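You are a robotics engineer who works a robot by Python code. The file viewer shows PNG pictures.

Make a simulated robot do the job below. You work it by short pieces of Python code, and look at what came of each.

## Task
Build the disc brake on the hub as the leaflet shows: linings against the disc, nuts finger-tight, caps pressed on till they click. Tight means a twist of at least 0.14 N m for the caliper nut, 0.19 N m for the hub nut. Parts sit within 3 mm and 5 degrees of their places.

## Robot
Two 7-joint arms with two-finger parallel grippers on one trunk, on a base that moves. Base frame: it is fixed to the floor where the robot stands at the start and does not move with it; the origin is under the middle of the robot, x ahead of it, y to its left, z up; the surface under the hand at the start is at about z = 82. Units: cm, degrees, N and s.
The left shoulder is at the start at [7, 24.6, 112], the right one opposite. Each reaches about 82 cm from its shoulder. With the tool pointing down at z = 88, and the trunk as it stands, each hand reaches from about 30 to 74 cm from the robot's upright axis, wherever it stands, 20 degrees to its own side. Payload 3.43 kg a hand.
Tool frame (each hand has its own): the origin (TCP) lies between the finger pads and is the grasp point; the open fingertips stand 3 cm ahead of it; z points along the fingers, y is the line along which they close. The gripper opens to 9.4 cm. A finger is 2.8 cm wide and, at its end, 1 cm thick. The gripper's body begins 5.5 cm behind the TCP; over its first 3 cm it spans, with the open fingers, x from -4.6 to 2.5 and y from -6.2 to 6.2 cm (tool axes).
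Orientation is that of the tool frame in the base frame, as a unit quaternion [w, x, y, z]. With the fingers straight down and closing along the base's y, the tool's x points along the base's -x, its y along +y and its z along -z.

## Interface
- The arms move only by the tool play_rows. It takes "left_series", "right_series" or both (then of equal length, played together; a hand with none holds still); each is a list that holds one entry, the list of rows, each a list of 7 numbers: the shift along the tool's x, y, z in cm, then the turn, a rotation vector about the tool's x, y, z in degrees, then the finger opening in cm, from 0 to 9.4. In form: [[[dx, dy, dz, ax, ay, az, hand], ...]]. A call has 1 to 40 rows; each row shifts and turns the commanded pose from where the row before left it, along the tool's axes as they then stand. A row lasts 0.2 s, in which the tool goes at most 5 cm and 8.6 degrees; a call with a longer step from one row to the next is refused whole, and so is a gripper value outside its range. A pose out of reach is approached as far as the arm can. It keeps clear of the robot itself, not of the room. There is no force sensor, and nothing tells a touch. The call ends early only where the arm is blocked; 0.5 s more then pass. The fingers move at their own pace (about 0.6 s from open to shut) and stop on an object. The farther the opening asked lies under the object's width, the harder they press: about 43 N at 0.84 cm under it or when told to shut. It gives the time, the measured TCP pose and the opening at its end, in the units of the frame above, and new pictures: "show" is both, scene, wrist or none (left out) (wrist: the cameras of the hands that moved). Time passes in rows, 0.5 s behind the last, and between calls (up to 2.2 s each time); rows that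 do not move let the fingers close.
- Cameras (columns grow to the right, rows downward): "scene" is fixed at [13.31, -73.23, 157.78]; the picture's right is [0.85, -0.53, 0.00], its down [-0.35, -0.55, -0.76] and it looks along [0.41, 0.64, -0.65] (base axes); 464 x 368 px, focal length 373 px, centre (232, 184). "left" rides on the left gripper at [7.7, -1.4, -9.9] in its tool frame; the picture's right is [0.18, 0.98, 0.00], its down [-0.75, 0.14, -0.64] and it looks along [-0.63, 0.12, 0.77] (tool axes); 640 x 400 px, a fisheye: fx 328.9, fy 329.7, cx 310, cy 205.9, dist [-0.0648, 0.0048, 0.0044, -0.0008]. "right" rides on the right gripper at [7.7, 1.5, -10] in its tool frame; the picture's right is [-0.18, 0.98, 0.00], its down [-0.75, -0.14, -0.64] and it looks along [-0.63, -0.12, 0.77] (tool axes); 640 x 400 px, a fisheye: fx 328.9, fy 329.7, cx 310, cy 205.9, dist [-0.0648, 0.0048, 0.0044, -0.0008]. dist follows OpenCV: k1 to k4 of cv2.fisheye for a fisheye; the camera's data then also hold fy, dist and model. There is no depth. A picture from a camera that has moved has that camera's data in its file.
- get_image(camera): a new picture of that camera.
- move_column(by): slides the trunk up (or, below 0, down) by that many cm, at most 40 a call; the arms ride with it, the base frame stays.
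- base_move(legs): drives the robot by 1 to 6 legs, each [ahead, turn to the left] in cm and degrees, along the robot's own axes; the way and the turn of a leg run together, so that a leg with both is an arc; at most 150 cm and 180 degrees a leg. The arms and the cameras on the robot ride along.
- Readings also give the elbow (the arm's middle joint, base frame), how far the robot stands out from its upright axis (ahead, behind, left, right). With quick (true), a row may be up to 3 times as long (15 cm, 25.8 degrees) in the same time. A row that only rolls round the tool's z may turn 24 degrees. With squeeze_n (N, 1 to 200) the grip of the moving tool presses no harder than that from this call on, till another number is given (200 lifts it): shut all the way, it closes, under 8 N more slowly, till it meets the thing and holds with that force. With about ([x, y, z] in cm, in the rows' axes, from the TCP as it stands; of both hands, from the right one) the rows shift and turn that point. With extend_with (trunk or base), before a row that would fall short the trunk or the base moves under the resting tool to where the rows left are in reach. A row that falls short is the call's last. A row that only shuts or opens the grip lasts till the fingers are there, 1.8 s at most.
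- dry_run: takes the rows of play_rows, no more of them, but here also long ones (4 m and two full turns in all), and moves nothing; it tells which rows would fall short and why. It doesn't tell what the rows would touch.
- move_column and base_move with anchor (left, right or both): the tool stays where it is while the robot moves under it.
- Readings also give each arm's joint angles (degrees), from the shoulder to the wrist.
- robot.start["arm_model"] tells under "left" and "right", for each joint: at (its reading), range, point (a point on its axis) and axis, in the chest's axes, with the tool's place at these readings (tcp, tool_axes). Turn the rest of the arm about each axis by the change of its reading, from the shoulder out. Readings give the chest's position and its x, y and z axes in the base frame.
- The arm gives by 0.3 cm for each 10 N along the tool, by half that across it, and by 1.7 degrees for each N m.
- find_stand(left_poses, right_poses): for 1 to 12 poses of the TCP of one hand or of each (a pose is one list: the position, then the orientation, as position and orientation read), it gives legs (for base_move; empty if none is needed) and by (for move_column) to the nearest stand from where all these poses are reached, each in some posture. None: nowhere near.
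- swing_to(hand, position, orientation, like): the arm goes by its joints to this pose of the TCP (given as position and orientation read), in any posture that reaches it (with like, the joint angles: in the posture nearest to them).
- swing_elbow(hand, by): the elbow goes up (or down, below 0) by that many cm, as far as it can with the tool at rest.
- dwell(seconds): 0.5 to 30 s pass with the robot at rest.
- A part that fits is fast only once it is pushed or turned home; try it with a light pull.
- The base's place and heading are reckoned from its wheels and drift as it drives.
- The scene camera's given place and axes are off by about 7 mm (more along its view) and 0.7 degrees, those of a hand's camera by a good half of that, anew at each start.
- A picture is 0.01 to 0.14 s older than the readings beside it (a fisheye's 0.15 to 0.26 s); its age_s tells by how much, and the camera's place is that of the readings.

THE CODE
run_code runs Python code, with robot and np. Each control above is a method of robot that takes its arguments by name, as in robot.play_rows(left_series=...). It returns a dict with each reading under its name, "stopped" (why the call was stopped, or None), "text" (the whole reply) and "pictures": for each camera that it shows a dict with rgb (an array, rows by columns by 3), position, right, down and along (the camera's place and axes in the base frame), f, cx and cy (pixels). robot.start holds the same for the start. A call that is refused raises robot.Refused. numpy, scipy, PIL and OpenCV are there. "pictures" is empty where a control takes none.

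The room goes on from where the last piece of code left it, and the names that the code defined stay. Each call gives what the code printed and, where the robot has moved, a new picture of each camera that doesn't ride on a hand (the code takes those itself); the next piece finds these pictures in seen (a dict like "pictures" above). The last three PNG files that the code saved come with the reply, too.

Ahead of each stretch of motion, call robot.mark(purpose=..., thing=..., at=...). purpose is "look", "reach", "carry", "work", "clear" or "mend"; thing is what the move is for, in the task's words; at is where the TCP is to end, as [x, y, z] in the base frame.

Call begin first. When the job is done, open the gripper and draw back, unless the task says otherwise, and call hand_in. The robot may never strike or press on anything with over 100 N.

Request:
begin()

```text
The code runs in /workdir/runs/start0.
clock: 0.0
left_position: [45.52, 14.92, 120.86]
left_orientation: [0.0, 0.0, 1.0, -0.001]
left_finger_gap: 9.42
left_joint angles: [161.6, 22.4, 40.5, 89.9, 6.4, -109.1, 72.0]
left_elbow: [17.78, 33.88, 137.44]
right_position: [37.76, -19.6, 117.16]
right_orientation: [0.0, -0.001, 1.0, 0.001]
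right_finger_gap: 9.39
right_joint angles: [169.6, 42.0, 42.3, 113.3, -2.5, -108.9, 81.3]
right_elbow: [13.32, -42.19, 134.03]
trunk travel left (down, up): [-70.0, 14.0]
robot x, y, heading: [0.54, 0.17, 0.0]
stands out: [51.0, 27.2, 41.7, 50.4]
chest position: [-0.05, 0.12, 112.02]
chest axes: [[1.0, 0.0, -0.0001], [0.0, 1.0, 0.0], [0.0001, 0.0, 1.0]]
at 0 s; pictures: scene
```

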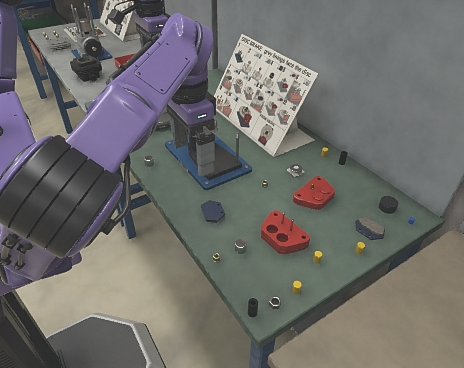

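```python
from PIL import Image
import json
print(robot.start.keys())
print(robot.start['text'])
print(robot.start['arm_model'])
P={}
for c in ['scene','left','right']:
    r=robot.get_image(camera=c)
    p=r['pictures'][c]; P[c]=p
    print(c,{k:v for k,v in p.items() if k!='rgb'})
    im=Image.fromarray(p['rgb'])
    s=3 if c=='scene' else 2
    im.resize((im.width*s,im.height*s),Image.LANCZOS).save(f'{c}.png')
```

```text
dict_keys(['stopped', 'text', 'clock', 'left_position', 'left_orientation', 'left_finger_gap', 'left_joint angles', 'left_elbow', 'right_position', 'right_orientation', 'right_finger_gap', 'right_joint angles', 'right_elbow', 'trunk travel left (down, up)', 'robot x, y, heading', 'stands out', 'chest position', 'chest axes', 'pictures', 'arm_model'])
clock: 0.0
left_position: [45.52, 14.92, 120.86]
left_orientation: [0.0, 0.0, 1.0, -0.001]
left_finger_gap: 9.42
left_joint angles: [161.6, 22.4, 40.5, 89.9, 6.4, -109.1, 72.0]
left_elbow: [17.78, 33.88, 137.44]
right_position: [37.76, -19.6, 117.16]
right_orientation: [0.0, -0.001, 1.0, 0.001]
right_finger_gap: 9.39
right_joint angles: [169.6, 42.0, 42.3, 113.3, -2.5, -108.9, 81.3]
right_elbow: [13.32, -42.19, 134.03]
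trunk travel left (down, up): [-70.0, 14.0]
robot x, y, heading: [0.54, 0.17, 0.0]
stands out: [51.0, 27.2, 41.7, 50.4]
chest position: [-0.05, 0.12, 112.02]
chest axes: [[1.0, 0.0, -0.0001], [0.0, 1.0, 0.0], [0.0001, 0.0, 1.0]]
{'left': {'at': [161.62, 22.45, 40.47, 89.94, 6.4, -109.15, 71.97], 'range': [[-66.0, 170.0], [-23.0, 147.0], [-147.0, 147.0], [2.0, 144.0], [-164.0, 164.0], [-164.0, 164.0], [-172.0, 172.0]], 'point': [[6.99, 17.71, 0.01], [6.99, 24.63, 0.01], [9.52, 27.95, 7.63], [17.8, 33.91, 25.39], [27.22, 28.63, 27.95], [45.43, 15.0, 27.87], [45.43, 14.99, 22.37]], 'axis': [[0.0, -1.0, 0.0], [-0.949, 0.0, 0.3152], [-0.2913, -0.3819, -0.8771], [0.5243, 0.7031, -0.4803], [-0.8004, 0.5994, 0.0037], [-0.8235, -0.2683, 0.4998], [-0.0005, 0.0002, 1.0]], 'slides': [False, False, False, False, False, False, False], 'tcp': [45.44, 14.99, 8.87], 'tool_axes': [[-1.0, -0.0004, -0.0005], [-0.0004, 1.0, -0.0002], [0.0005, -0.0002, -1.0]]}, 'right': {'at': [169.6, 41.99, 42.33, 113.33, -2.46, -108.93, 81.35], 'range': [[-66.0, 170.0], [-23.0, 147.0], [-147.0, 147.0], [2.0, 144.0], [-164.0, 164.0], [-164.0, 164.0], [-172.0, 172.0]], 'point': [[6.99, -17.7, 0.01], [6.99, -24.62, 0.01], [8.15, -30.43, 6.36], [13.27, -42.51, 22.09], [21.96, -35.99, 24.39], [37.63, -19.51, 24.28], [37.64, -19.5, 18.78]], 'axis': [[0.0, -1.0, 0.0], [0.9836, 0.0, -0.1804], [0.1341, -0.669, 0.7311], [-0.5732, 0.5494, 0.6079], [0.6892, 0.7246, -0.0051], [0.857, -0.1284, -0.499], [0.0015, 0.0011, -1.0]], 'slides': [False, False, False, False, False, False, False], 'tcp': [37.66, -19.49, 5.28], 'tool_axes': [[-1.0, -0.0015, -0.0015], [-0.0016, 1.0, 0.0011], [0.0015, 0.0011, -1.0]]}}
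scene {'position': array([ 13.31, -73.23, 157.78]), 'right': array([ 0.8456, -0.5339,  0.    ]), 'down': array([-0.3474, -0.5502, -0.7593]), 'along': array([ 0.4054,  0.6421, -0.6507]), 'f': 373.2, 'cx': 232.0, 'cy': 184.0, 'age_s': 0.028}
left {'position': array([ 37.71,  13.45, 130.86]), 'right': array([-1.843e-01,  9.828e-01, -9.000e-04]), 'down': array([0.7529, 0.1418, 0.6427]), 'along': array([ 0.6318,  0.1178, -0.7662]), 'f': 328.9, 'cx': 310.0, 'cy': 205.9, 'fy': 329.7, 'dist': array([-0.0648,  0.0048,  0.0044, -0.0008]), 'model': 'fisheye', 'age_s': 0.196}
right {'position': array([ 29.85, -18.1 , 127.09]), 'right': array([0.183 , 0.9831, 0.001 ]), 'down': array([ 0.7539, -0.141 ,  0.6417]), 'along': array([ 0.631 , -0.1167, -0.7669]), 'f': 328.9, 'cx': 310.0, 'cy': 205.9, 'fy': 329.7, 'dist': array([-0.0648,  0.0048,  0.0044, -0.0008]), 'model': 'fisheye', 'age_s': 0.234}
at 0 s; pictures: scene.png, left.png, right.png
```

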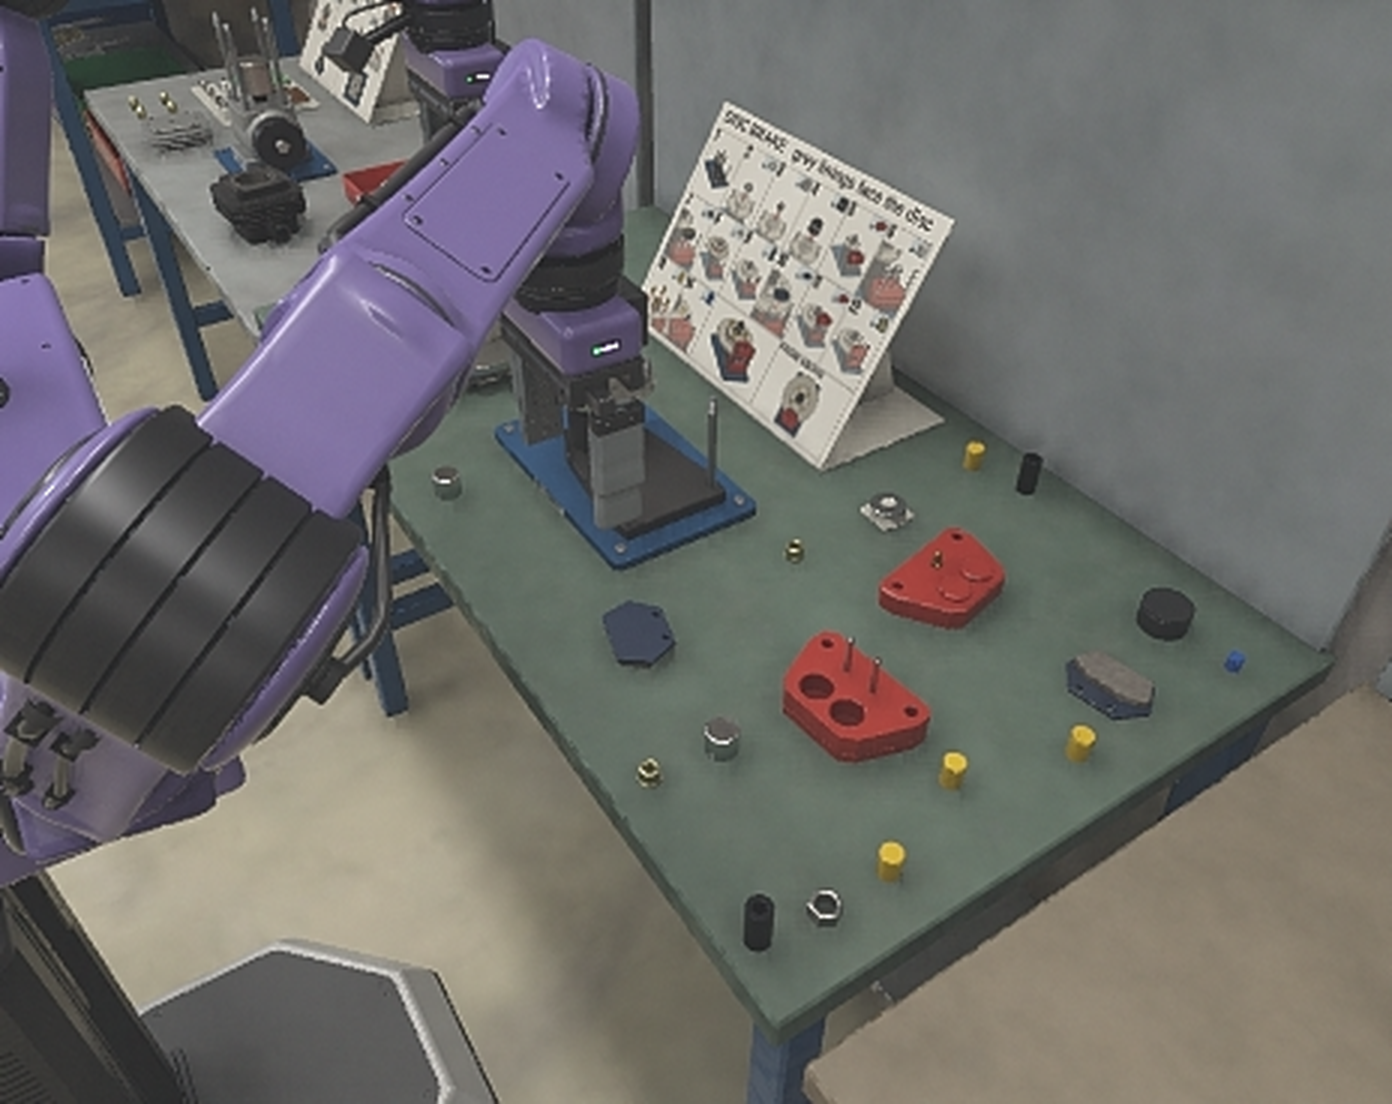

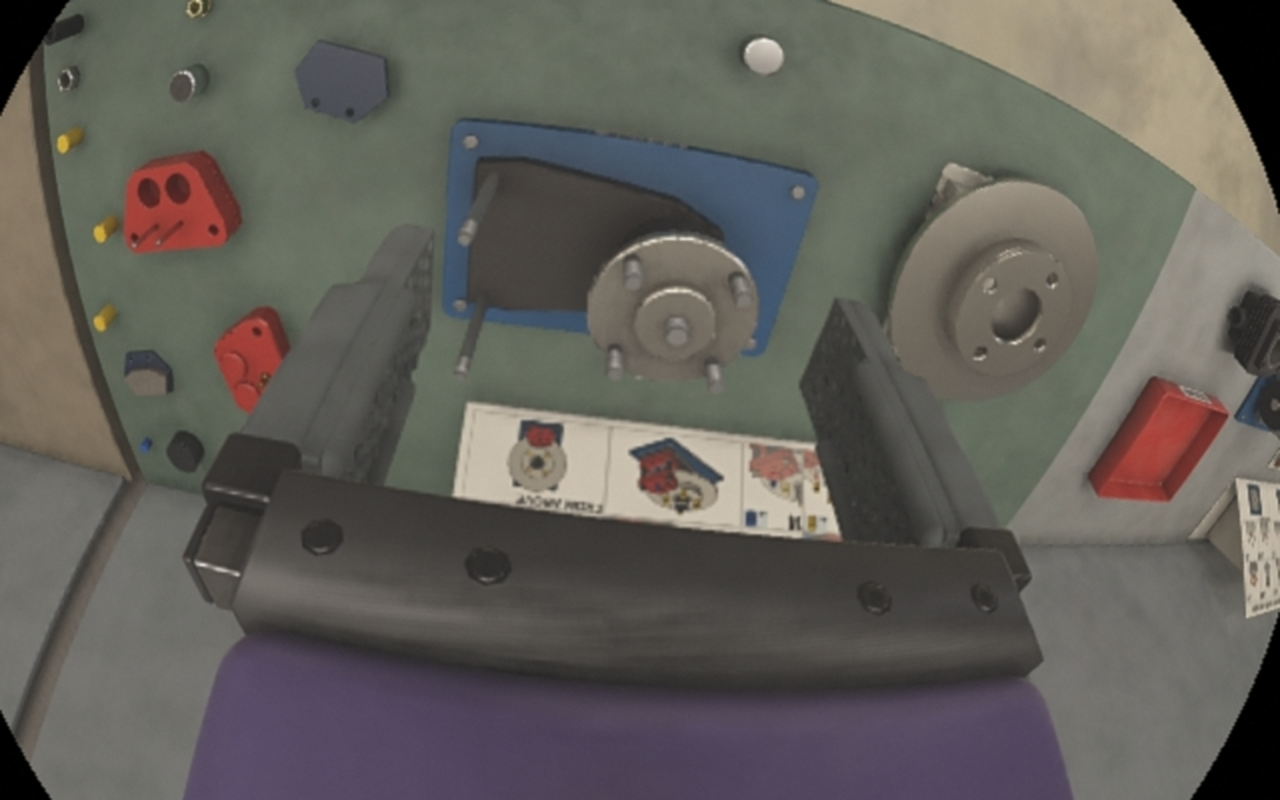

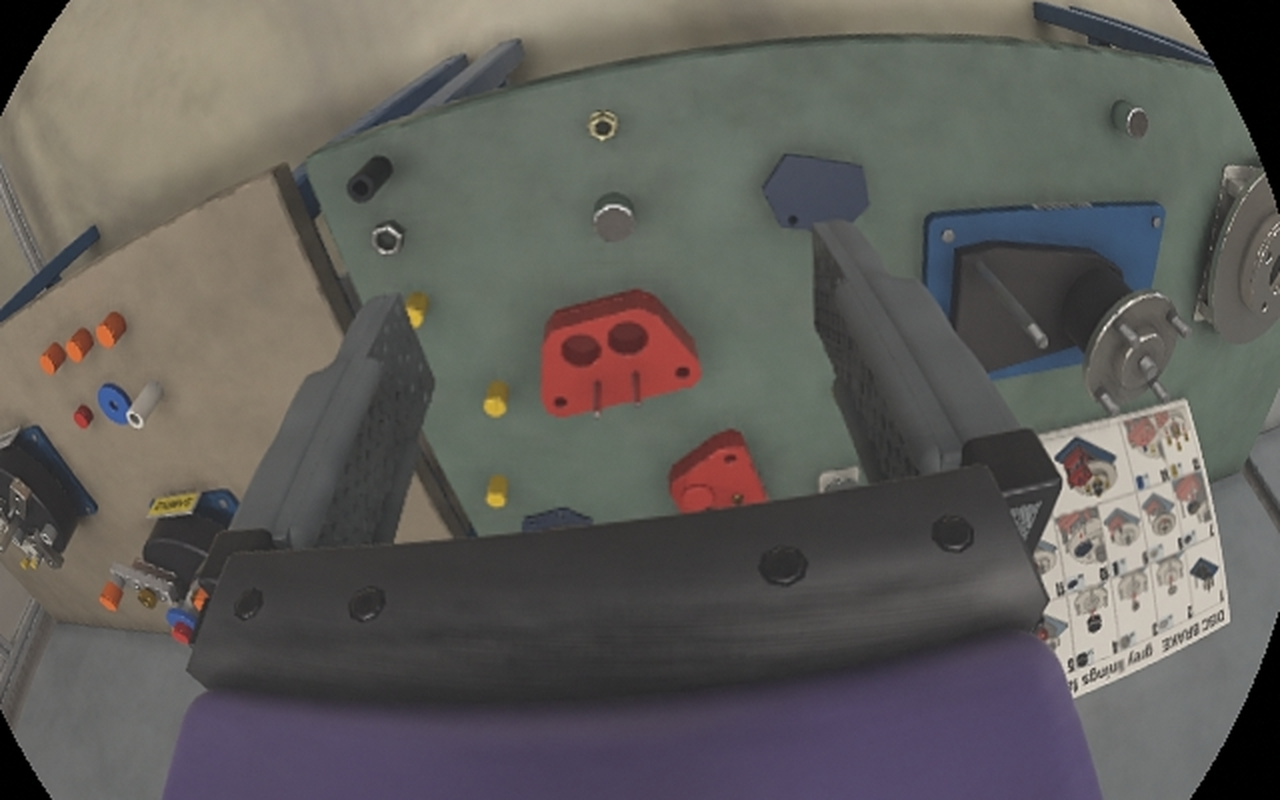

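```python
import cv2, pickle, os
from scipy.spatial.transform import Rotation as Rot, Slerp
from scipy.optimize import least_squares
from PIL import ImageDraw
np.set_printoptions(precision=2,suppress=True,linewidth=160)
def q2R(q): return Rot.from_quat([q[1],q[2],q[3],q[0]]).as_matrix()
def R2q(R):
    q=Rot.from_matrix(R).as_quat(); return [float(q[3]),float(q[0]),float(q[1]),float(q[2])]
def camR(p):
    M=np.stack([p['right'],p['down'],p['along']],1)
    U,S,Vt=np.linalg.svd(M); return U@Vt
def proj(p,X):
    X=np.asarray(X,float); sh=X.shape[:-1]; X=X.reshape(-1,3)
    c=(X-p['position'])@camR(p)
    if p.get('model')=='fisheye':
        r=np.hypot(c[:,0],c[:,1]); th=np.arctan2(r,c[:,2]); k=p['dist']
        td=th*(1+k[0]*th**2+k[1]*th**4+k[2]*th**6+k[3]*th**8)
        s=td/np.maximum(r,1e-9)
        uv=np.stack([p['f']*c[:,0]*s+p['cx'],p['fy']*c[:,1]*s+p['cy']],1)
    else:
        uv=np.stack([p['f']*c[:,0]/c[:,2]+p['cx'],p['f']*c[:,1]/c[:,2]+p['cy']],1)
    return uv.reshape(sh+(2,))
def ray(p,uv):
    uv=np.asarray(uv,float); sh=uv.shape[:-1]; uv=uv.reshape(-1,2)
    if p.get('model')=='fisheye':
        x=(uv[:,0]-p['cx'])/p['f']; y=(uv[:,1]-p['cy'])/p['fy']; td=np.hypot(x,y); k=p['dist']; th=td.copy()
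        for _ in range(20):
            f=th*(1+k[0]*th**2+k[1]*th**4+k[2]*th**6+k[3]*th**8)-td
            df=1+3*k[0]*th**2+5*k[1]*th**4+7*k[2]*th**6+9*k[3]*th**8
            th=th-f/df
        s=np.sin(th)/np.maximum(td,1e-9); d=np.stack([x*s,y*s,np.cos(th)],1)
    else:
        d=np.stack([(uv[:,0]-p['cx'])/p['f'],(uv[:,1]-p['cy'])/p['f'],np.ones(len(uv))],1); d/=np.linalg.norm(d,axis=1)[:,None]
    return (d@camR(p).T).reshape(sh+(3,))
def onz(p,uv,z):
    d=ray(p,uv); t=(z-p['position'][2])/d[...,2]; return p['position']+d*t[...,None]
def tri(obs):
    A=np.zeros((3,3)); b=np.zeros(3)
    for p,uv in obs:
        d=ray(p,uv); M=np.eye(3)-np.outer(d,d); A+=M; b+=M@p['position']
    X=np.linalg.solve(A,b)
    return X,[float(np.linalg.norm(proj(p,X)-np.array(uv))) for p,uv in obs]
def plane_view(p,O,U,V,w,h,s):
    # O top-left, U right unit, V down unit; w,h cm; s px per cm
    u,v=np.meshgrid((np.arange(int(w*s))+.5)/s,(np.arange(int(h*s))+.5)/s)
    X=np.asarray(O,float)+u[...,None]*np.asarray(U,float)+v[...,None]*np.asarray(V,float)
    uv=proj(p,X).astype(np.float32)
    return cv2.remap(p['rgb'],uv[...,0],uv[...,1],cv2.INTER_CUBIC)
def top(p,z,x0,x1,y0,y1,s,grid=5,gain=1.0):
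    # view from above: up=+x, left=+y
    im=plane_view(p,[x1,y1,z],[0,-1,0],[-1,0,0],y1-y0,x1-x0,s)
    im=np.clip(im*gain,0,255).astype(np.uint8)
    im=Image.fromarray(im); d=ImageDraw.Draw(im,'RGBA')
    if grid:
        for x in np.arange(np.ceil(x0/grid)*grid,x1,grid):
            d.line([(0,(x1-x)*s),(im.width,(x1-x)*s)],fill=(255,255,0,60)); d.text((2,(x1-x)*s),f'{x:g}',fill=(255,255,0,255))
        for y in np.arange(np.ceil(y0/grid)*grid,y1,grid):
            d.line([((y1-y)*s,0),((y1-y)*s,im.height)],fill=(255,255,0,60)); d.text(((y1-y)*s+2,2),f'{y:g}',fill=(255,255,0,255))
    return im
def crop(p,u0,v0,u1,v1,s,gain=1.0,tick=10):
    a=p['rgb'][v0:v1,u0:u1]
    im=Image.fromarray(np.clip(a*gain,0,255).astype(np.uint8)).resize(((u1-u0)*s,(v1-v0)*s),Image.BICUBIC)
    d=ImageDraw.Draw(im,'RGBA')
    if tick:
        for u in range(-(-u0//tick)*tick,u1,tick):
            x=(u-u0+.5)*s; d.line([(x,0),(x,6)],fill=(255,255,0,255)); d.text((x+2,4),str(u),fill=(255,255,0,255))
        for v in range(-(-v0//tick)*tick,v1,tick):
            y=(v-v0+.5)*s; d.line([(0,y),(6,y)],fill=(255,255,0,255)); d.text((8,y-5),str(v),fill=(255,255,0,255))
    return im
def snap(c,n=4):
    ps=[robot.get_image(camera=c)['pictures'][c] for _ in range(n)]
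    p=dict(ps[-1]); p['rgb']=np.mean([q['rgb'].astype(float) for q in ps],0).round().astype(np.uint8); return p
a=robot.get_image(camera='left')['pictures']['left']['rgb'].astype(int); print(np.abs(a-P['left']['rgb']).mean())
for c in P: P[c]=snap(c,8)
P0=dict(P)
top(P['left'],82,20,85,-50,60,12).save('a.png')
top(P['right'],82,20,85,-50,60,12).save('b.png')
top(P['scene'],82,20,95,-50,60,12).save('c.png')
```

```text
4.8475026041666665
at 0 s; pictures: a.png, b.png, c.png
```

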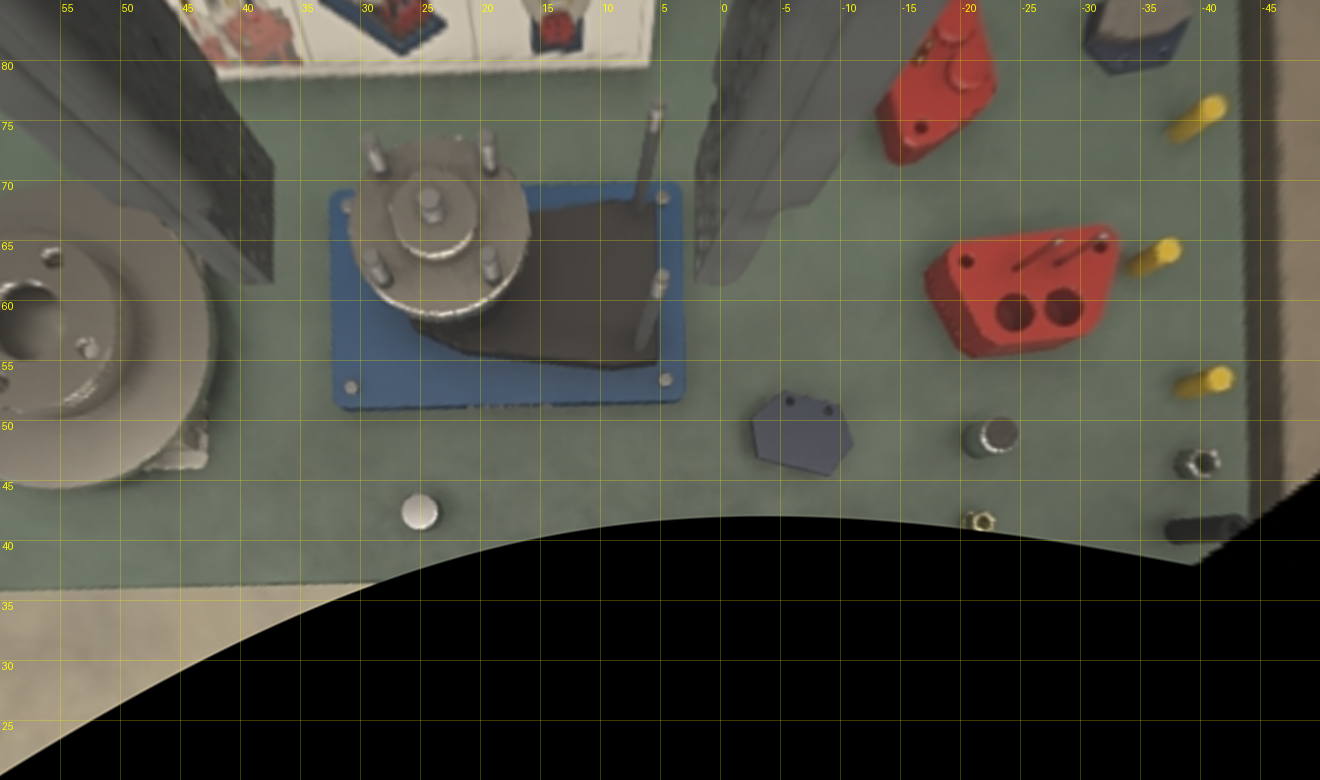

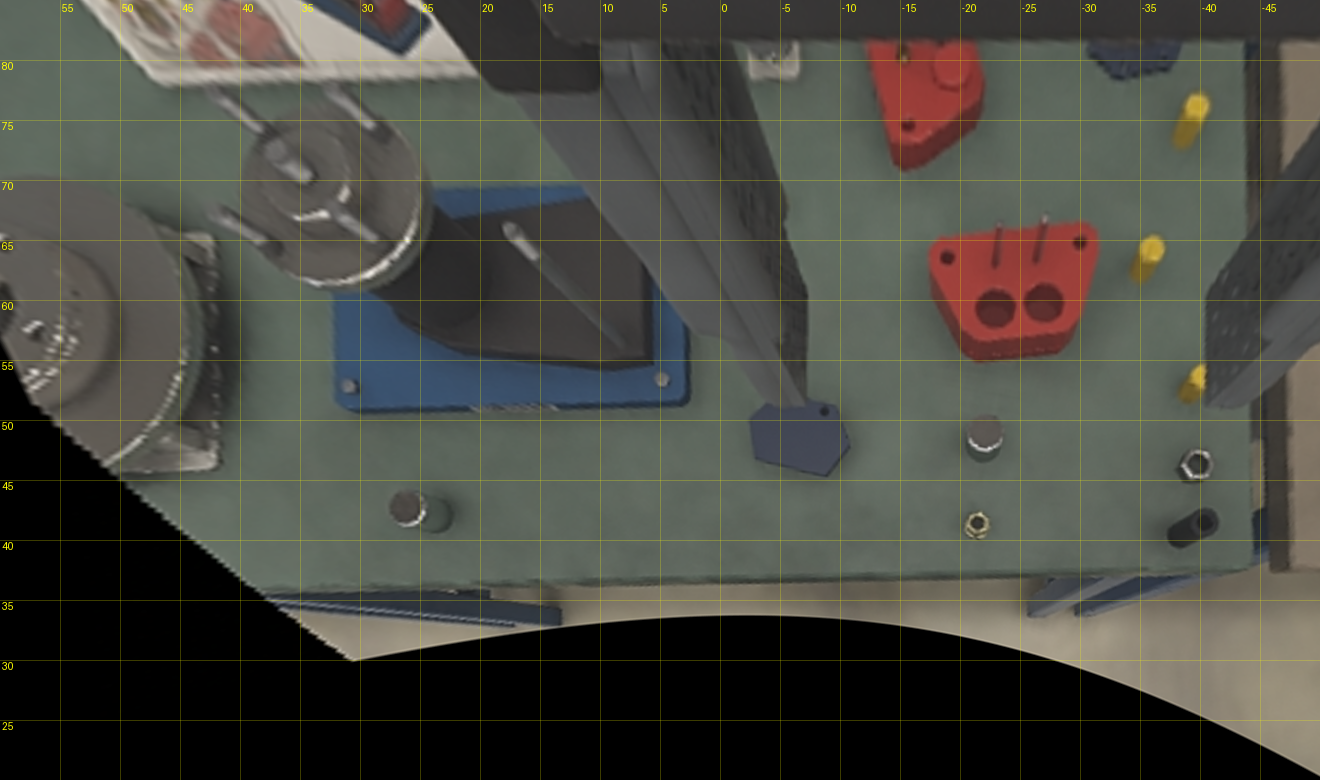

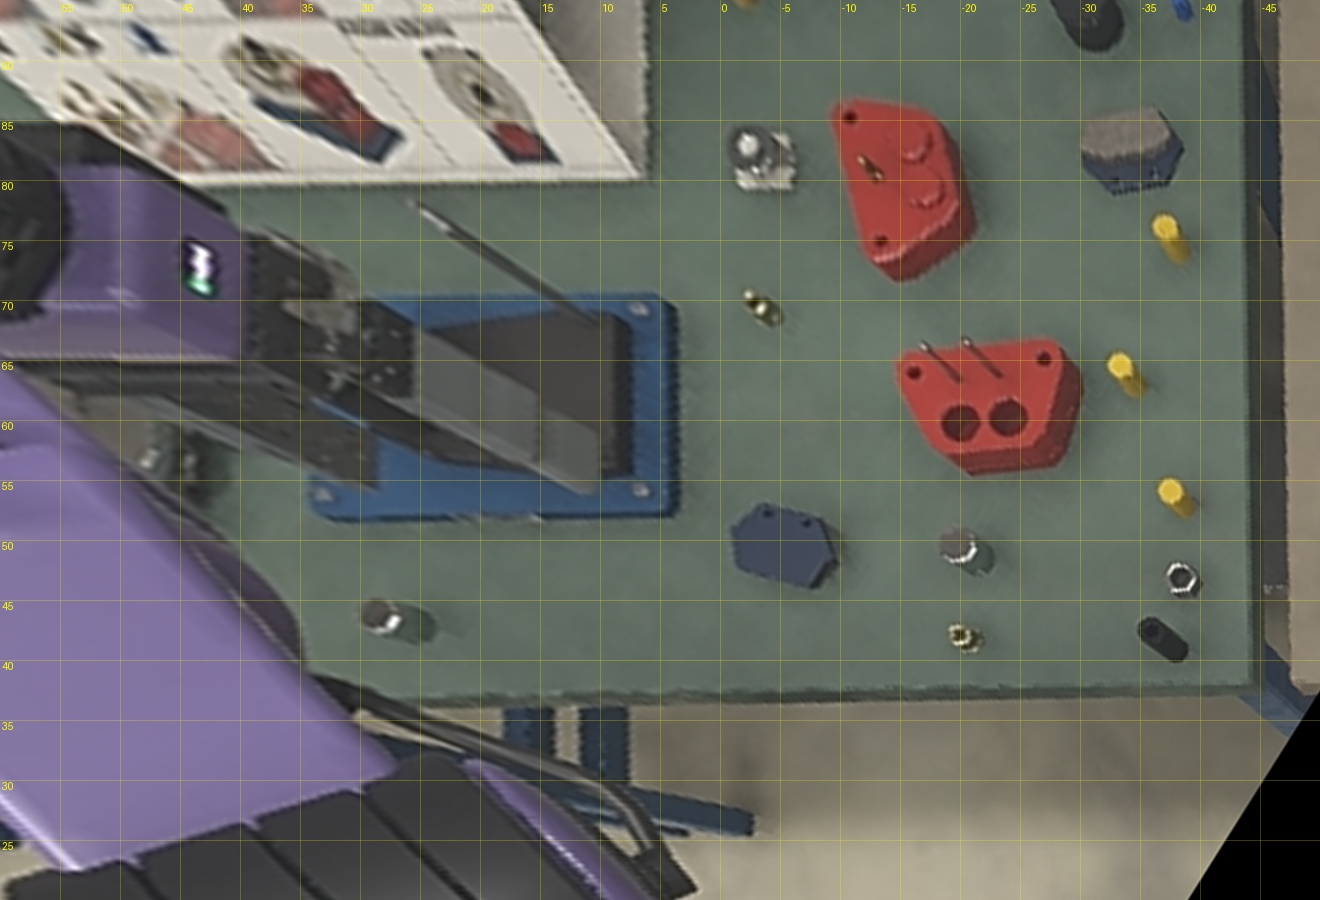

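```python
TL,e=tri([(P['scene'],(724/3-.33,102/3-.33)),(P['right'],(1230/2,622/2))]);print(TL,e)
BL=onz(P['right'],(1187/2,401/2),82.3);print(BL)
BR,e=tri([(P['scene'],(822/3-.33,468/3-.33)),(P['left'],(467/2,405/2))]);print(BR,e)
U=BR-BL; W=np.linalg.norm(U); U/=W; V=BL-TL; V-=U*(V@U); H=np.linalg.norm(V); V/=H; print(U,V,W,H)
Image.fromarray(plane_view(P['scene'],TL-U-V,U,V,W+2,H+2,30)).save('a.png')
Image.fromarray(plane_view(P['right'],TL-U-V,U,V,W+2,H+2,30)).save('b.png')
Image.fromarray(plane_view(P['left'],TL-U-V,U,V,W+2,H+2,30)).save('c.png')
```

```text
[ 95.8   50.6  107.36] [0.6316292748496963, 0.6717417001234309]
[78.35 47.22 82.3 ]
[79.96  6.05 82.31] [0.676648014425506, 1.1685015338273803]
[ 0.04 -1.    0.  ] [-0.57 -0.02 -0.82] 41.202327098357216 30.602466033509934
at 0 s; pictures: a.png, b.png, c.png
```

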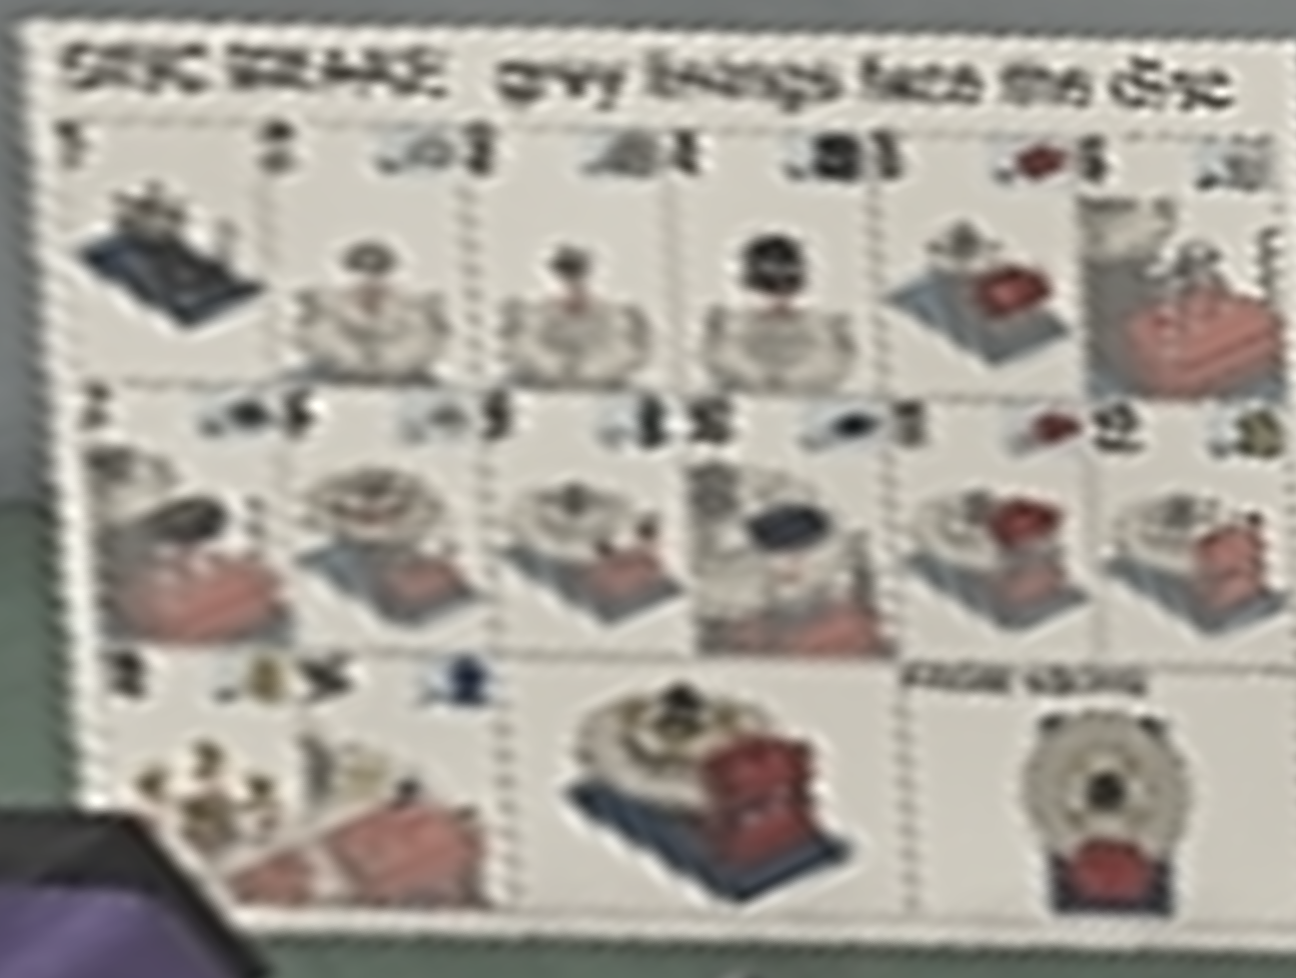

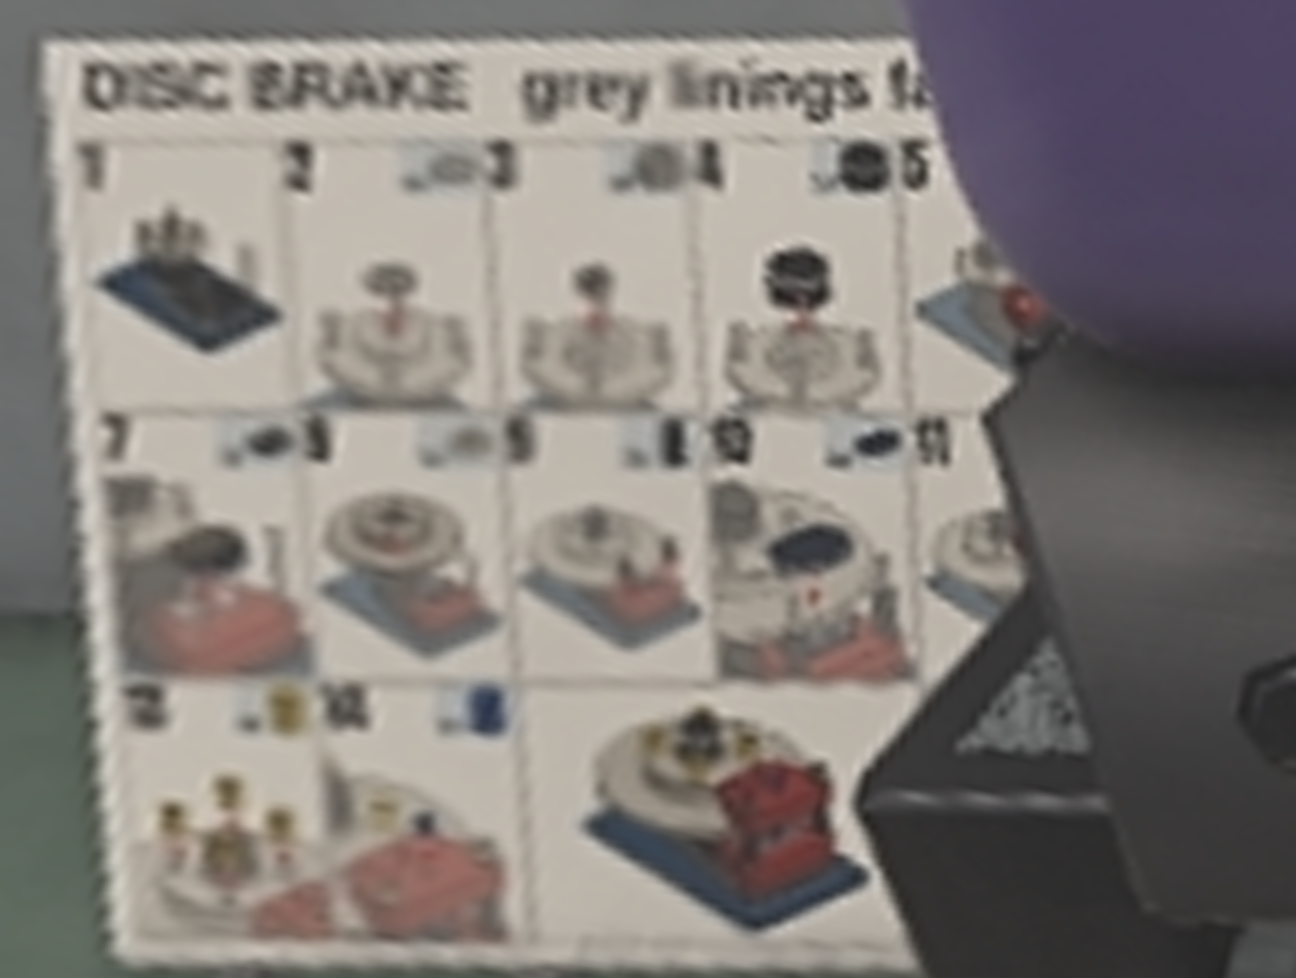

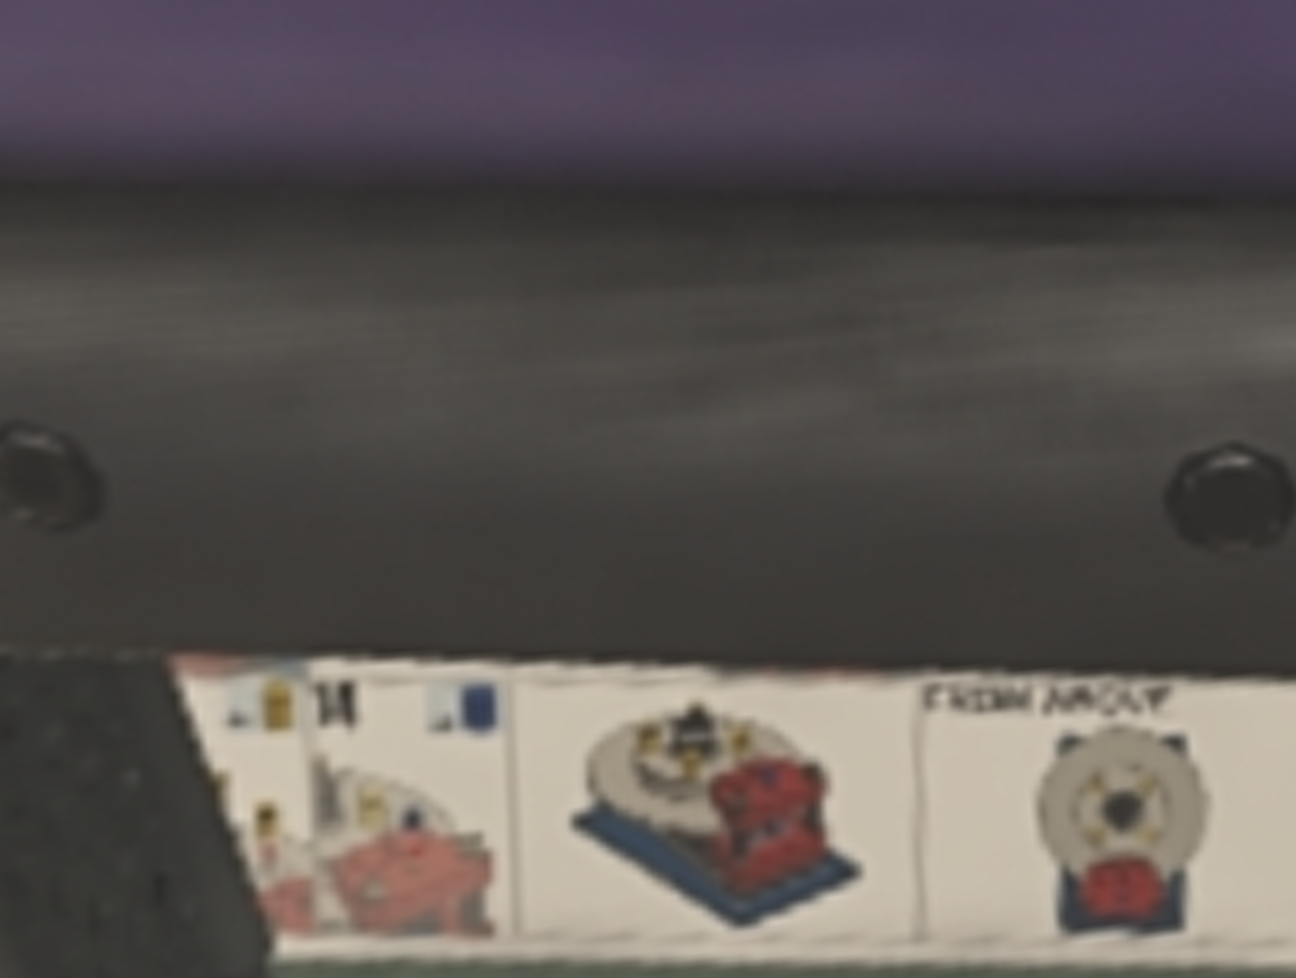

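```python
S=P['scene']
def s3(u,v): return (u/3-.33,v/3-.33)
for n,uv,z in [('washer',(887,503),84.5),('hubnut',(825,903),83.5),('blackcap',(1166,603),85.5),('spacer far',(1027,487),82),('spacer near',(758,942),82),('yel far',(973,464),82),('blue',(1234,666),82),('table far right corner',(1332,657),82),('table far',(900,372),82),('table near right',(778,1030),82)]:
    print(n,onz(S,s3(*uv),z))
for z in [20,25,30,35]:
    print(z,[onz(S,s3(*uv),z) for uv in [(140,1010),(280,942),(432,970),(497,1100)]])
for y in [-5,-10]:
  for uv in [(30,880),(140,1020),(243,780),(130,860)]:
    d=ray(S,s3(*uv)); t=(y-S['position'][1])/d[1]; print(y,uv,S['position']+t*d)
AM=robot.start['arm_model']
def fk(h,q,full=False):
    m=AM[h]; T=np.eye(4); pts=[]
    for i in range(7):
        a=np.array(m['axis'][i]); a=a/np.linalg.norm(a); p=np.array(m['point'][i])
        pts.append(T[:3,:3]@p+T[:3,3])
        R=Rot.from_rotvec(a*np.radians(q[i]-m['at'][i])).as_matrix(); A=np.eye(4); A[:3,:3]=R; A[:3,3]=p-R@p; T=T@A
    pos=T[:3,:3]@np.array(m['tcp'])+T[:3,3]; R=T[:3,:3]@np.array(m['tool_axes']).T
    return (pos,R,np.array(pts)) if full else (pos,R)
for h in ['left','right']:
    print(fk(h,[0]*7,True))
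crop(S,0,200,232,368,5,gain=1.5).save('a.png')
crop(S,232,100,464,260,6,gain=1.2).save('b.png')
```

```text
washer [80.36 -4.79 84.5 ]
hubnut [ 46.22 -39.02  83.5 ]
blackcap [ 91.87 -31.65  85.5 ]
spacer far [97.74 -8.56 82.  ]
spacer near [ 40.72 -38.28  82.  ]
yel far [95.65 -2.09 82.  ]
blue [ 94.15 -38.8   82.  ]
table far right corner [102.9  -42.95  82.  ]
table far [101.57  17.8   82.  ]
table near right [ 38.09 -44.53  82.  ]
20 [array([-9.22, 24.74, 20.  ]), array([ 8.75, 24.66, 20.  ]), array([24.51,  9.94, 20.  ]), array([ 24.72, -10.03,  20.  ])]
25 [array([-8.4 , 21.18, 25.  ]), array([ 8.92, 21.1 , 25.  ]), array([24.1 ,  6.92, 25.  ]), array([ 24.31, -12.33,  25.  ])]
30 [array([-7.58, 17.63, 30.  ]), array([ 9.08, 17.55, 30.  ]), array([23.69,  3.9 , 30.  ]), array([ 23.89, -14.62,  30.  ])]
35 [array([-6.77, 14.07, 35.  ]), array([ 9.25, 14.  , 35.  ]), array([23.29,  0.88, 35.  ]), array([ 23.48, -16.91,  35.  ])]
-5 (30, 880) [-3.74 -5.   83.31]
-5 (140, 1020) [-2.81 -5.   60.45]
-5 (243, 780) [12.59 -5.   84.28]
-5 (130, 860) [ 2.73 -5.   80.83]
-10 (30, 880) [ -2.49 -10.    88.77]
-10 (140, 1020) [ -1.62 -10.    67.58]
-10 (243, 780) [ 12.64 -10.    89.67]
-10 (130, 860) [  3.51 -10.    86.47]
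(array([  7.01,  24.63, -81.39]), array([[-1.,  0.,  0.],
       [ 0.,  1.,  0.],
       [-0.,  0., -1.]]), array([[  6.99,  17.71,   0.01],
       [  6.99,  24.63,   0.01],
       [  6.99,  24.63,  -8.68],
       [  4.03,  24.64, -28.94],
       [  6.99,  24.63, -39.64],
       [  7.  ,  24.64, -62.39],
       [  7.01,  24.63, -67.89]]))
(array([  7.01, -24.63, -81.38]), array([[-1.,  0.,  0.],
       [ 0.,  1., -0.],
       [-0., -0., -1.]]), array([[  6.99, -17.7 ,   0.01],
       [  6.99, -24.62,   0.01],
       [  7.  , -24.62,  -8.67],
       [  4.03, -24.63, -28.94],
       [  7.  , -24.63, -39.64],
       [  7.  , -24.62, -62.38],
       [  7.01, -24.63, -67.88]]))
at 0 s; pictures: a.png, b.png
```

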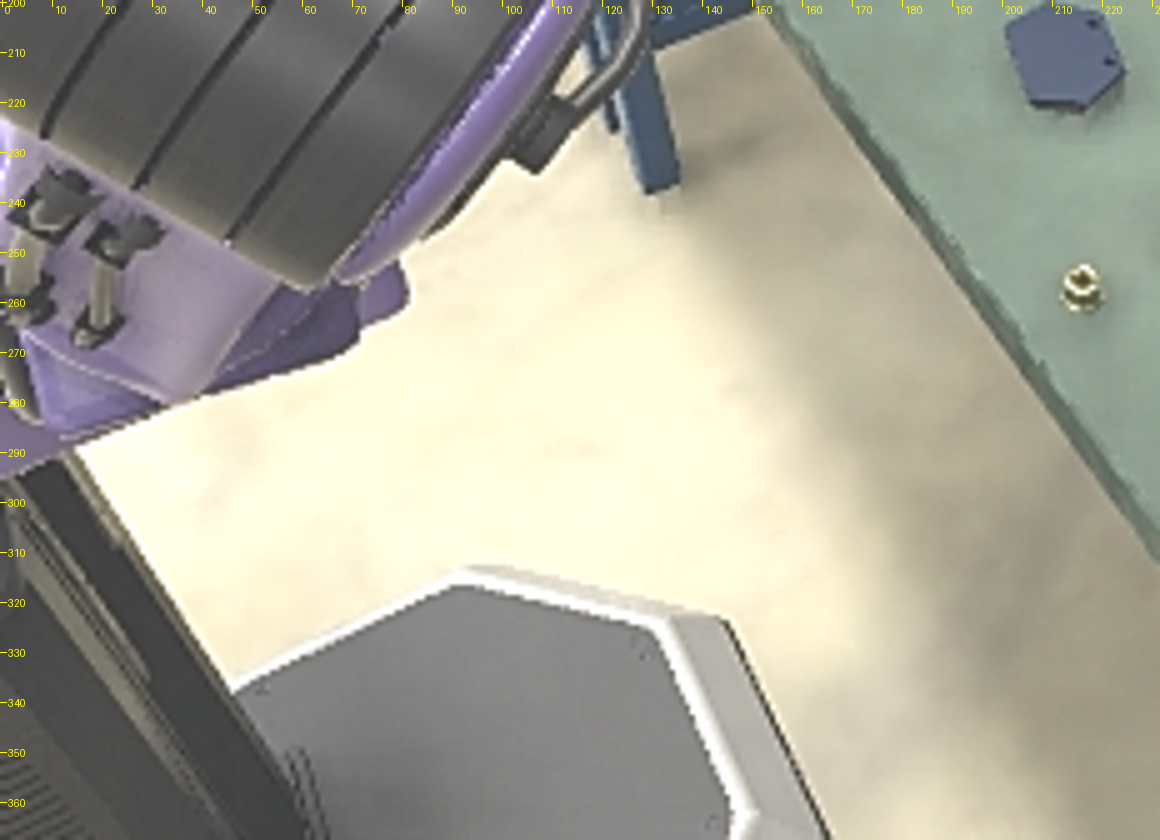

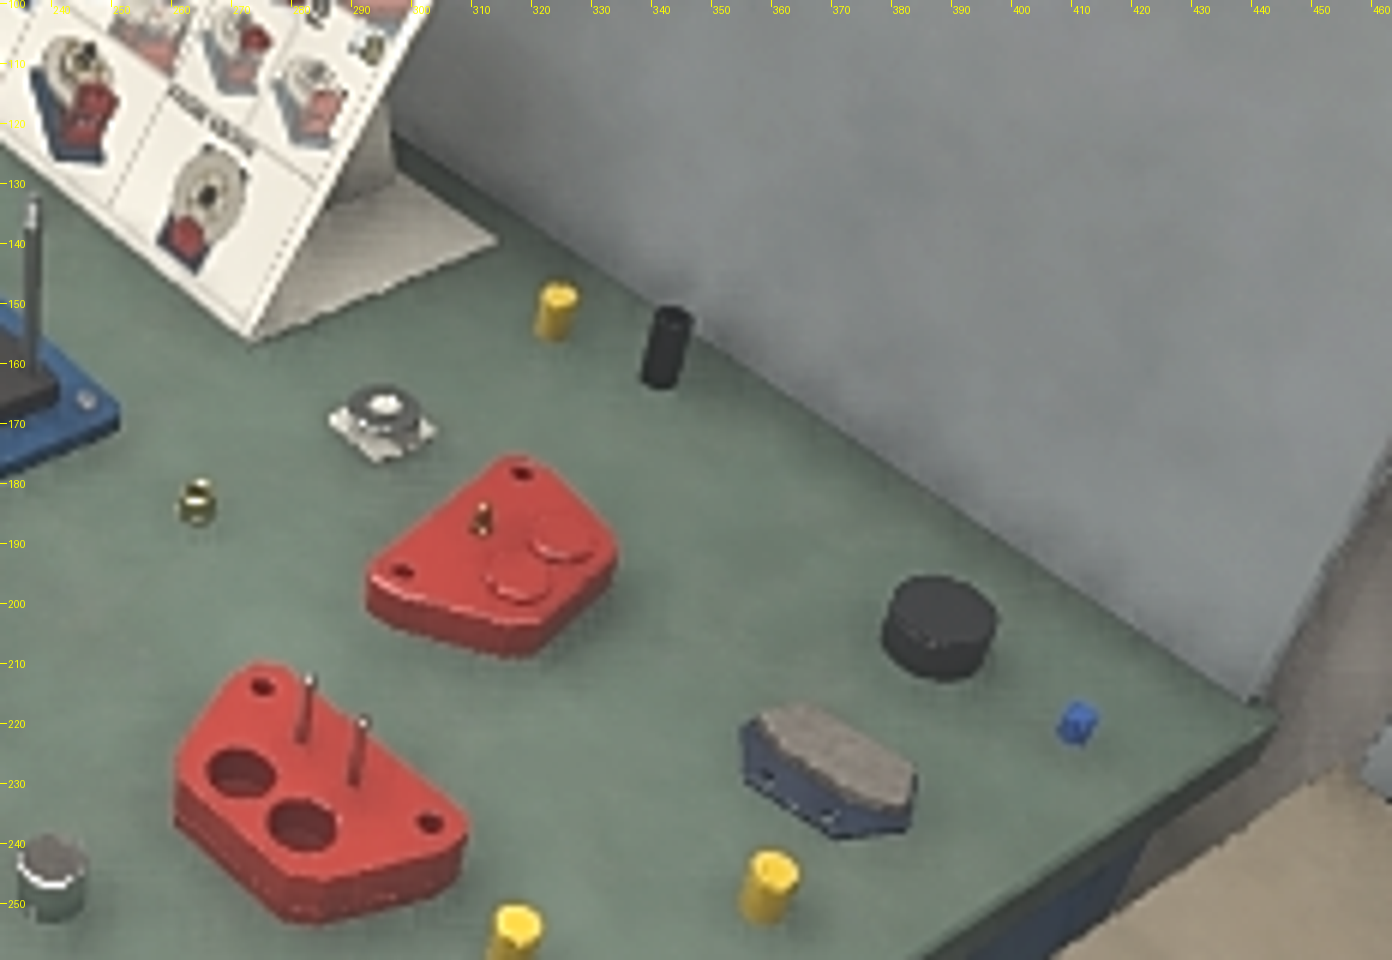

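```python
R0=np.array([[-1.,0,0],[0,1,0],[0,0,-1]])
def Rz(a): return Rot.from_euler('z',a,degrees=True).as_matrix()
def Ry(a): return Rot.from_euler('y',a,degrees=True).as_matrix()
def Rx(a): return Rot.from_euler('x',a,degrees=True).as_matrix()
def ori(yaw=0,tilt=0): return Rz(yaw)@Ry(-tilt)@R0   # tilt>0: fingers point forward
def pose(p,R): return [float(x) for x in p]+R2q(R)
def fs(left=None,right=None):
    kw={}
    if left: kw['left_poses']=[pose(*x) for x in left]
    if right: kw['right_poses']=[pose(*x) for x in right]
    try: r=robot.find_stand(**kw); return r['text']
    except robot.Refused as e: return 'REF '+str(e)
near=[((41,-38,87),ori()),((41.3,-21,85.5),ori()),((46,-39,85.5),ori()),((49,-6.5,85.5),ori())]
hub=[((62,22,98),ori(20)),((62,22,106),ori(20))]
def far(t): return [((97.7,-8.5,87),ori(10,t)),((95.6,-2,86),ori(15,t)),((94,-39,85.5),ori(-10,t)),((92,-32,86),ori(0,t))]
print(fs(right=near)); print(fs(right=hub)); print(fs(right=near+hub))
for t in [0,20,30,40]:
    print(t,fs(right=far(t))); print(t,fs(right=far(t)+hub)); print(t,fs(right=far(t)+hub+near))
```

```text
legs: []
by: 0.0
legs: [[0.0, 56.3], [27.04, 0.0], [0.0, -56.3]]
by: 0.0
legs: [[0.0, 56.3], [27.04, 0.0], [0.0, -56.3]]
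by: 0.0
0 legs: [[37.5, 0.0], [0.0, 15.0]]
by: 0.0
0 legs: [[37.5, 0.0], [0.0, 15.0]]
by: 0.0
0 legs: None
by: None
20 legs: [[37.5, 0.0]]
by: 0.0
20 legs: [[0.0, 11.3], [38.24, 0.0], [0.0, -11.3]]
by: 0.0
20 legs: None
by: None
30 legs: [[37.5, 0.0]]
by: 0.0
30 legs: [[0.0, 11.3], [38.24, 0.0], [0.0, -11.3]]
by: 0.0
30 legs: None
by: None
40 legs: [[0.0, 14.0], [30.92, 0.0], [0.0, -14.0]]
by: 0.0
40 legs: [[0.0, 14.0], [30.92, 0.0], [0.0, -14.0]]
by: 0.0
40 legs: None
by: None
at 0 s; pictures: scene
```

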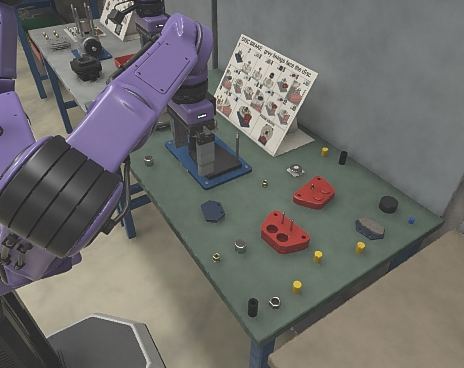

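```python
def ik(h,pos,R,base=(0,0,0),zc=112,q0=None,tries=6,margin=2,rng=np.random.default_rng(0)):
    B=Rz(base[2]); pl=B.T@(np.array(pos,float)-np.array([base[0],base[1],zc])); Rl=B.T@R
    lo,hi=np.array(AM[h]['range']).T; lo=lo+margin; hi=hi-margin
    def f(q):
        p,Rr=fk(h,q); return np.r_[p-pl,Rot.from_matrix(Rr@Rl.T).as_rotvec()*20]
    best=None
    for k in range(tries):
        q=np.clip(np.array(AM[h]['at'] if q0 is None else q0)+(rng.normal(size=7)*35 if k else 0),lo+1,hi-1)
        s=least_squares(f,q,bounds=(lo,hi),max_nfev=40)
        if best is None or s.cost<best[0]: best=(s.cost,s.x)
        if s.cost<1e-3: break
    return np.sqrt(2*best[0]),best[1]
tests={'hub':((62,22,98),ori(20)),'hubhi':((62,22,106),ori(20)),'stud':((67,8,100),ori(20)),'washer':((80.4,-4.8,86.5),ori(0)),'bcap':((92,-32,86),ori(0)),'spfar':((97.7,-8.5,87),ori(10,0)),'spfar25':((97.7,-8.5,87),ori(10,25)),'nut':((41.3,-21,85.5),ori()),'spnear':((41,-38,87),ori()),'hubnut':((46,-39,85.5),ori())}
for base,zc in [((20,0,0),112),((20,0,15),112),((25,0,15),120),((32,0,15),112),((30,0,0),120)]:
    print(base,zc)
    for n,(p,R) in tests.items():
        e,q=ik('right',p,R,base,zc,tries=3); print('  ',n,round(e,2),q.round(0))
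```

```text
(20, 0, 0) 112
   hub 0.87 [  98.  -21.   90.   58.  -47. -109.   95.]
   hubhi 1.29 [ 110.  -21.   90.   55.  -33. -113.   94.]
   stud 0.12 [115.   1.  72.  78. -32. -96.  80.]
   washer 0.0 [101.   6.  57.  59. -39. -83.  68.]
   bcap 2.27 [ 89.   9.  25.  11.   1. -89.  22.]
   spfar 7.41 [ 90. -11.  21.  11.   0. -77.  27.]
   spfar25 1.8 [ 86.  -8.  54.  11. -44. -61.  25.]
   nut 7.2 [121.  52.  36. 142. -65. -75.  98.]
   spnear 4.38 [ 127.  137.   50.  142.  -56. -138.   66.]
   hubnut 0.94 [ 121.  126.   49.  142.  -71. -119.   61.]
(20, 0, 15) 112
   hub 0.0 [ 100.   -0.   87.   76.  -45. -108.  106.]
   hubhi 0.55 [134.  -8.  58.  74.  -9. -89.  82.]
   stud 0.11 [128.  19.  58.  97. -30. -85.  81.]
   washer 0.2 [117.  26.  37.  84. -38. -67.  70.]
   bcap 0.0 [102.  42.  42.  44. -29. -84.  31.]
   spfar 2.59 [ 89.   7.  42.  11. -16. -90.  32.]
   spfar25 0.96 [106.  25.  40.  59. -56. -46.  45.]
   nut 11.47 [133.  81.  15. 142. -64. -89.  96.]
   spnear 5.45 [168.  24. -76. 142.  23. -27. -71.]
   hubnut 2.69 [ 79. 145.  76. 142. -71. -86.  36.]
(25, 0, 15) 120
   hub 0.34 [119. -10.  58.  86. -34. -69.  91.]
   hubhi 0.26 [ 107.   -0.   82.   85.  -42. -100.  109.]
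   stud 0.0 [113.  23.  65. 108. -50. -83.  96.]
   washer 0.22 [112.  23.  33.  91. -47. -53.  74.]
   bcap 0.0 [ 97.  52.  47.  61. -46. -71.  36.]
   spfar 2.52 [ 93.  23.  50.  49. -43. -69.  43.]
   spfar25 0.0 [109.  10.  12.  67. -32. -24.  35.]
   nut 9.66 [  99.   54.   15.  142. -116.  -56.  125.]
   spnear 3.79 [ 43. 142.  62. 142. -95. -30.  15.]
   hubnut 1.53 [ 70. 145.  57. 142. -99. -60.  31.]
(32, 0, 15) 112
   hub 0.3 [131.  -9.  67.  94. -26. -75. 100.]
   hubhi 0.32 [148. -11.  63.  90.  -3. -79.  88.]
   stud 0.03 [143.  14.  56. 117. -25. -70.  88.]
   washer 0.1 [129.  29.  33. 112. -49. -57.  86.]
   bcap 0.0 [128.  66.  29.  90. -52. -77.  50.]
   spfar 0.12 [108.  31.  49.  70. -40. -79.  55.]
   spfar25 0.0 [ 90.  50.  77.  94. -91. -73.  77.]
   nut 15.7 [107. -21.  48. 142. -64. -60. 170.]
   spnear 6.36 [ -24.  141.   72.  142.   75.  -48. -143.]
   hubnut 5.66 [ 132.   33.  -82.  142.   92.  -56. -133.]
(30, 0, 0) 120
   hub 0.0 [  83.  -21.   90.   76.  -61. -110.  112.]
   hubhi 0.0 [ 102.  -21.   89.   75.  -44. -107.  110.]
   stud 0.06 [132.  -7.  55. 101. -29. -61.  74.]
   washer 0.07 [107.   8.  43.  86. -48. -58.  76.]
   bcap 0.0 [ 91.  35.  57.  58. -50. -75.  40.]
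   spfar 4.42 [ 95.   8.  49.  53. -46. -62.  45.]
   spfar25 0.0 [ 94.  10.  50.  60. -73. -46.  57.]
   nut 8.7 [ 109.   -8.   19.  142. -121.  -33.  160.]
   spnear 5.18 [ 164.   47.  -66.  142. -145.   -3.   72.]
   hubnut 2.63 [ 155.   45.  -49.  142. -140.  -11.   84.]
at 0 s; pictures: none, as the robot has not moved
```

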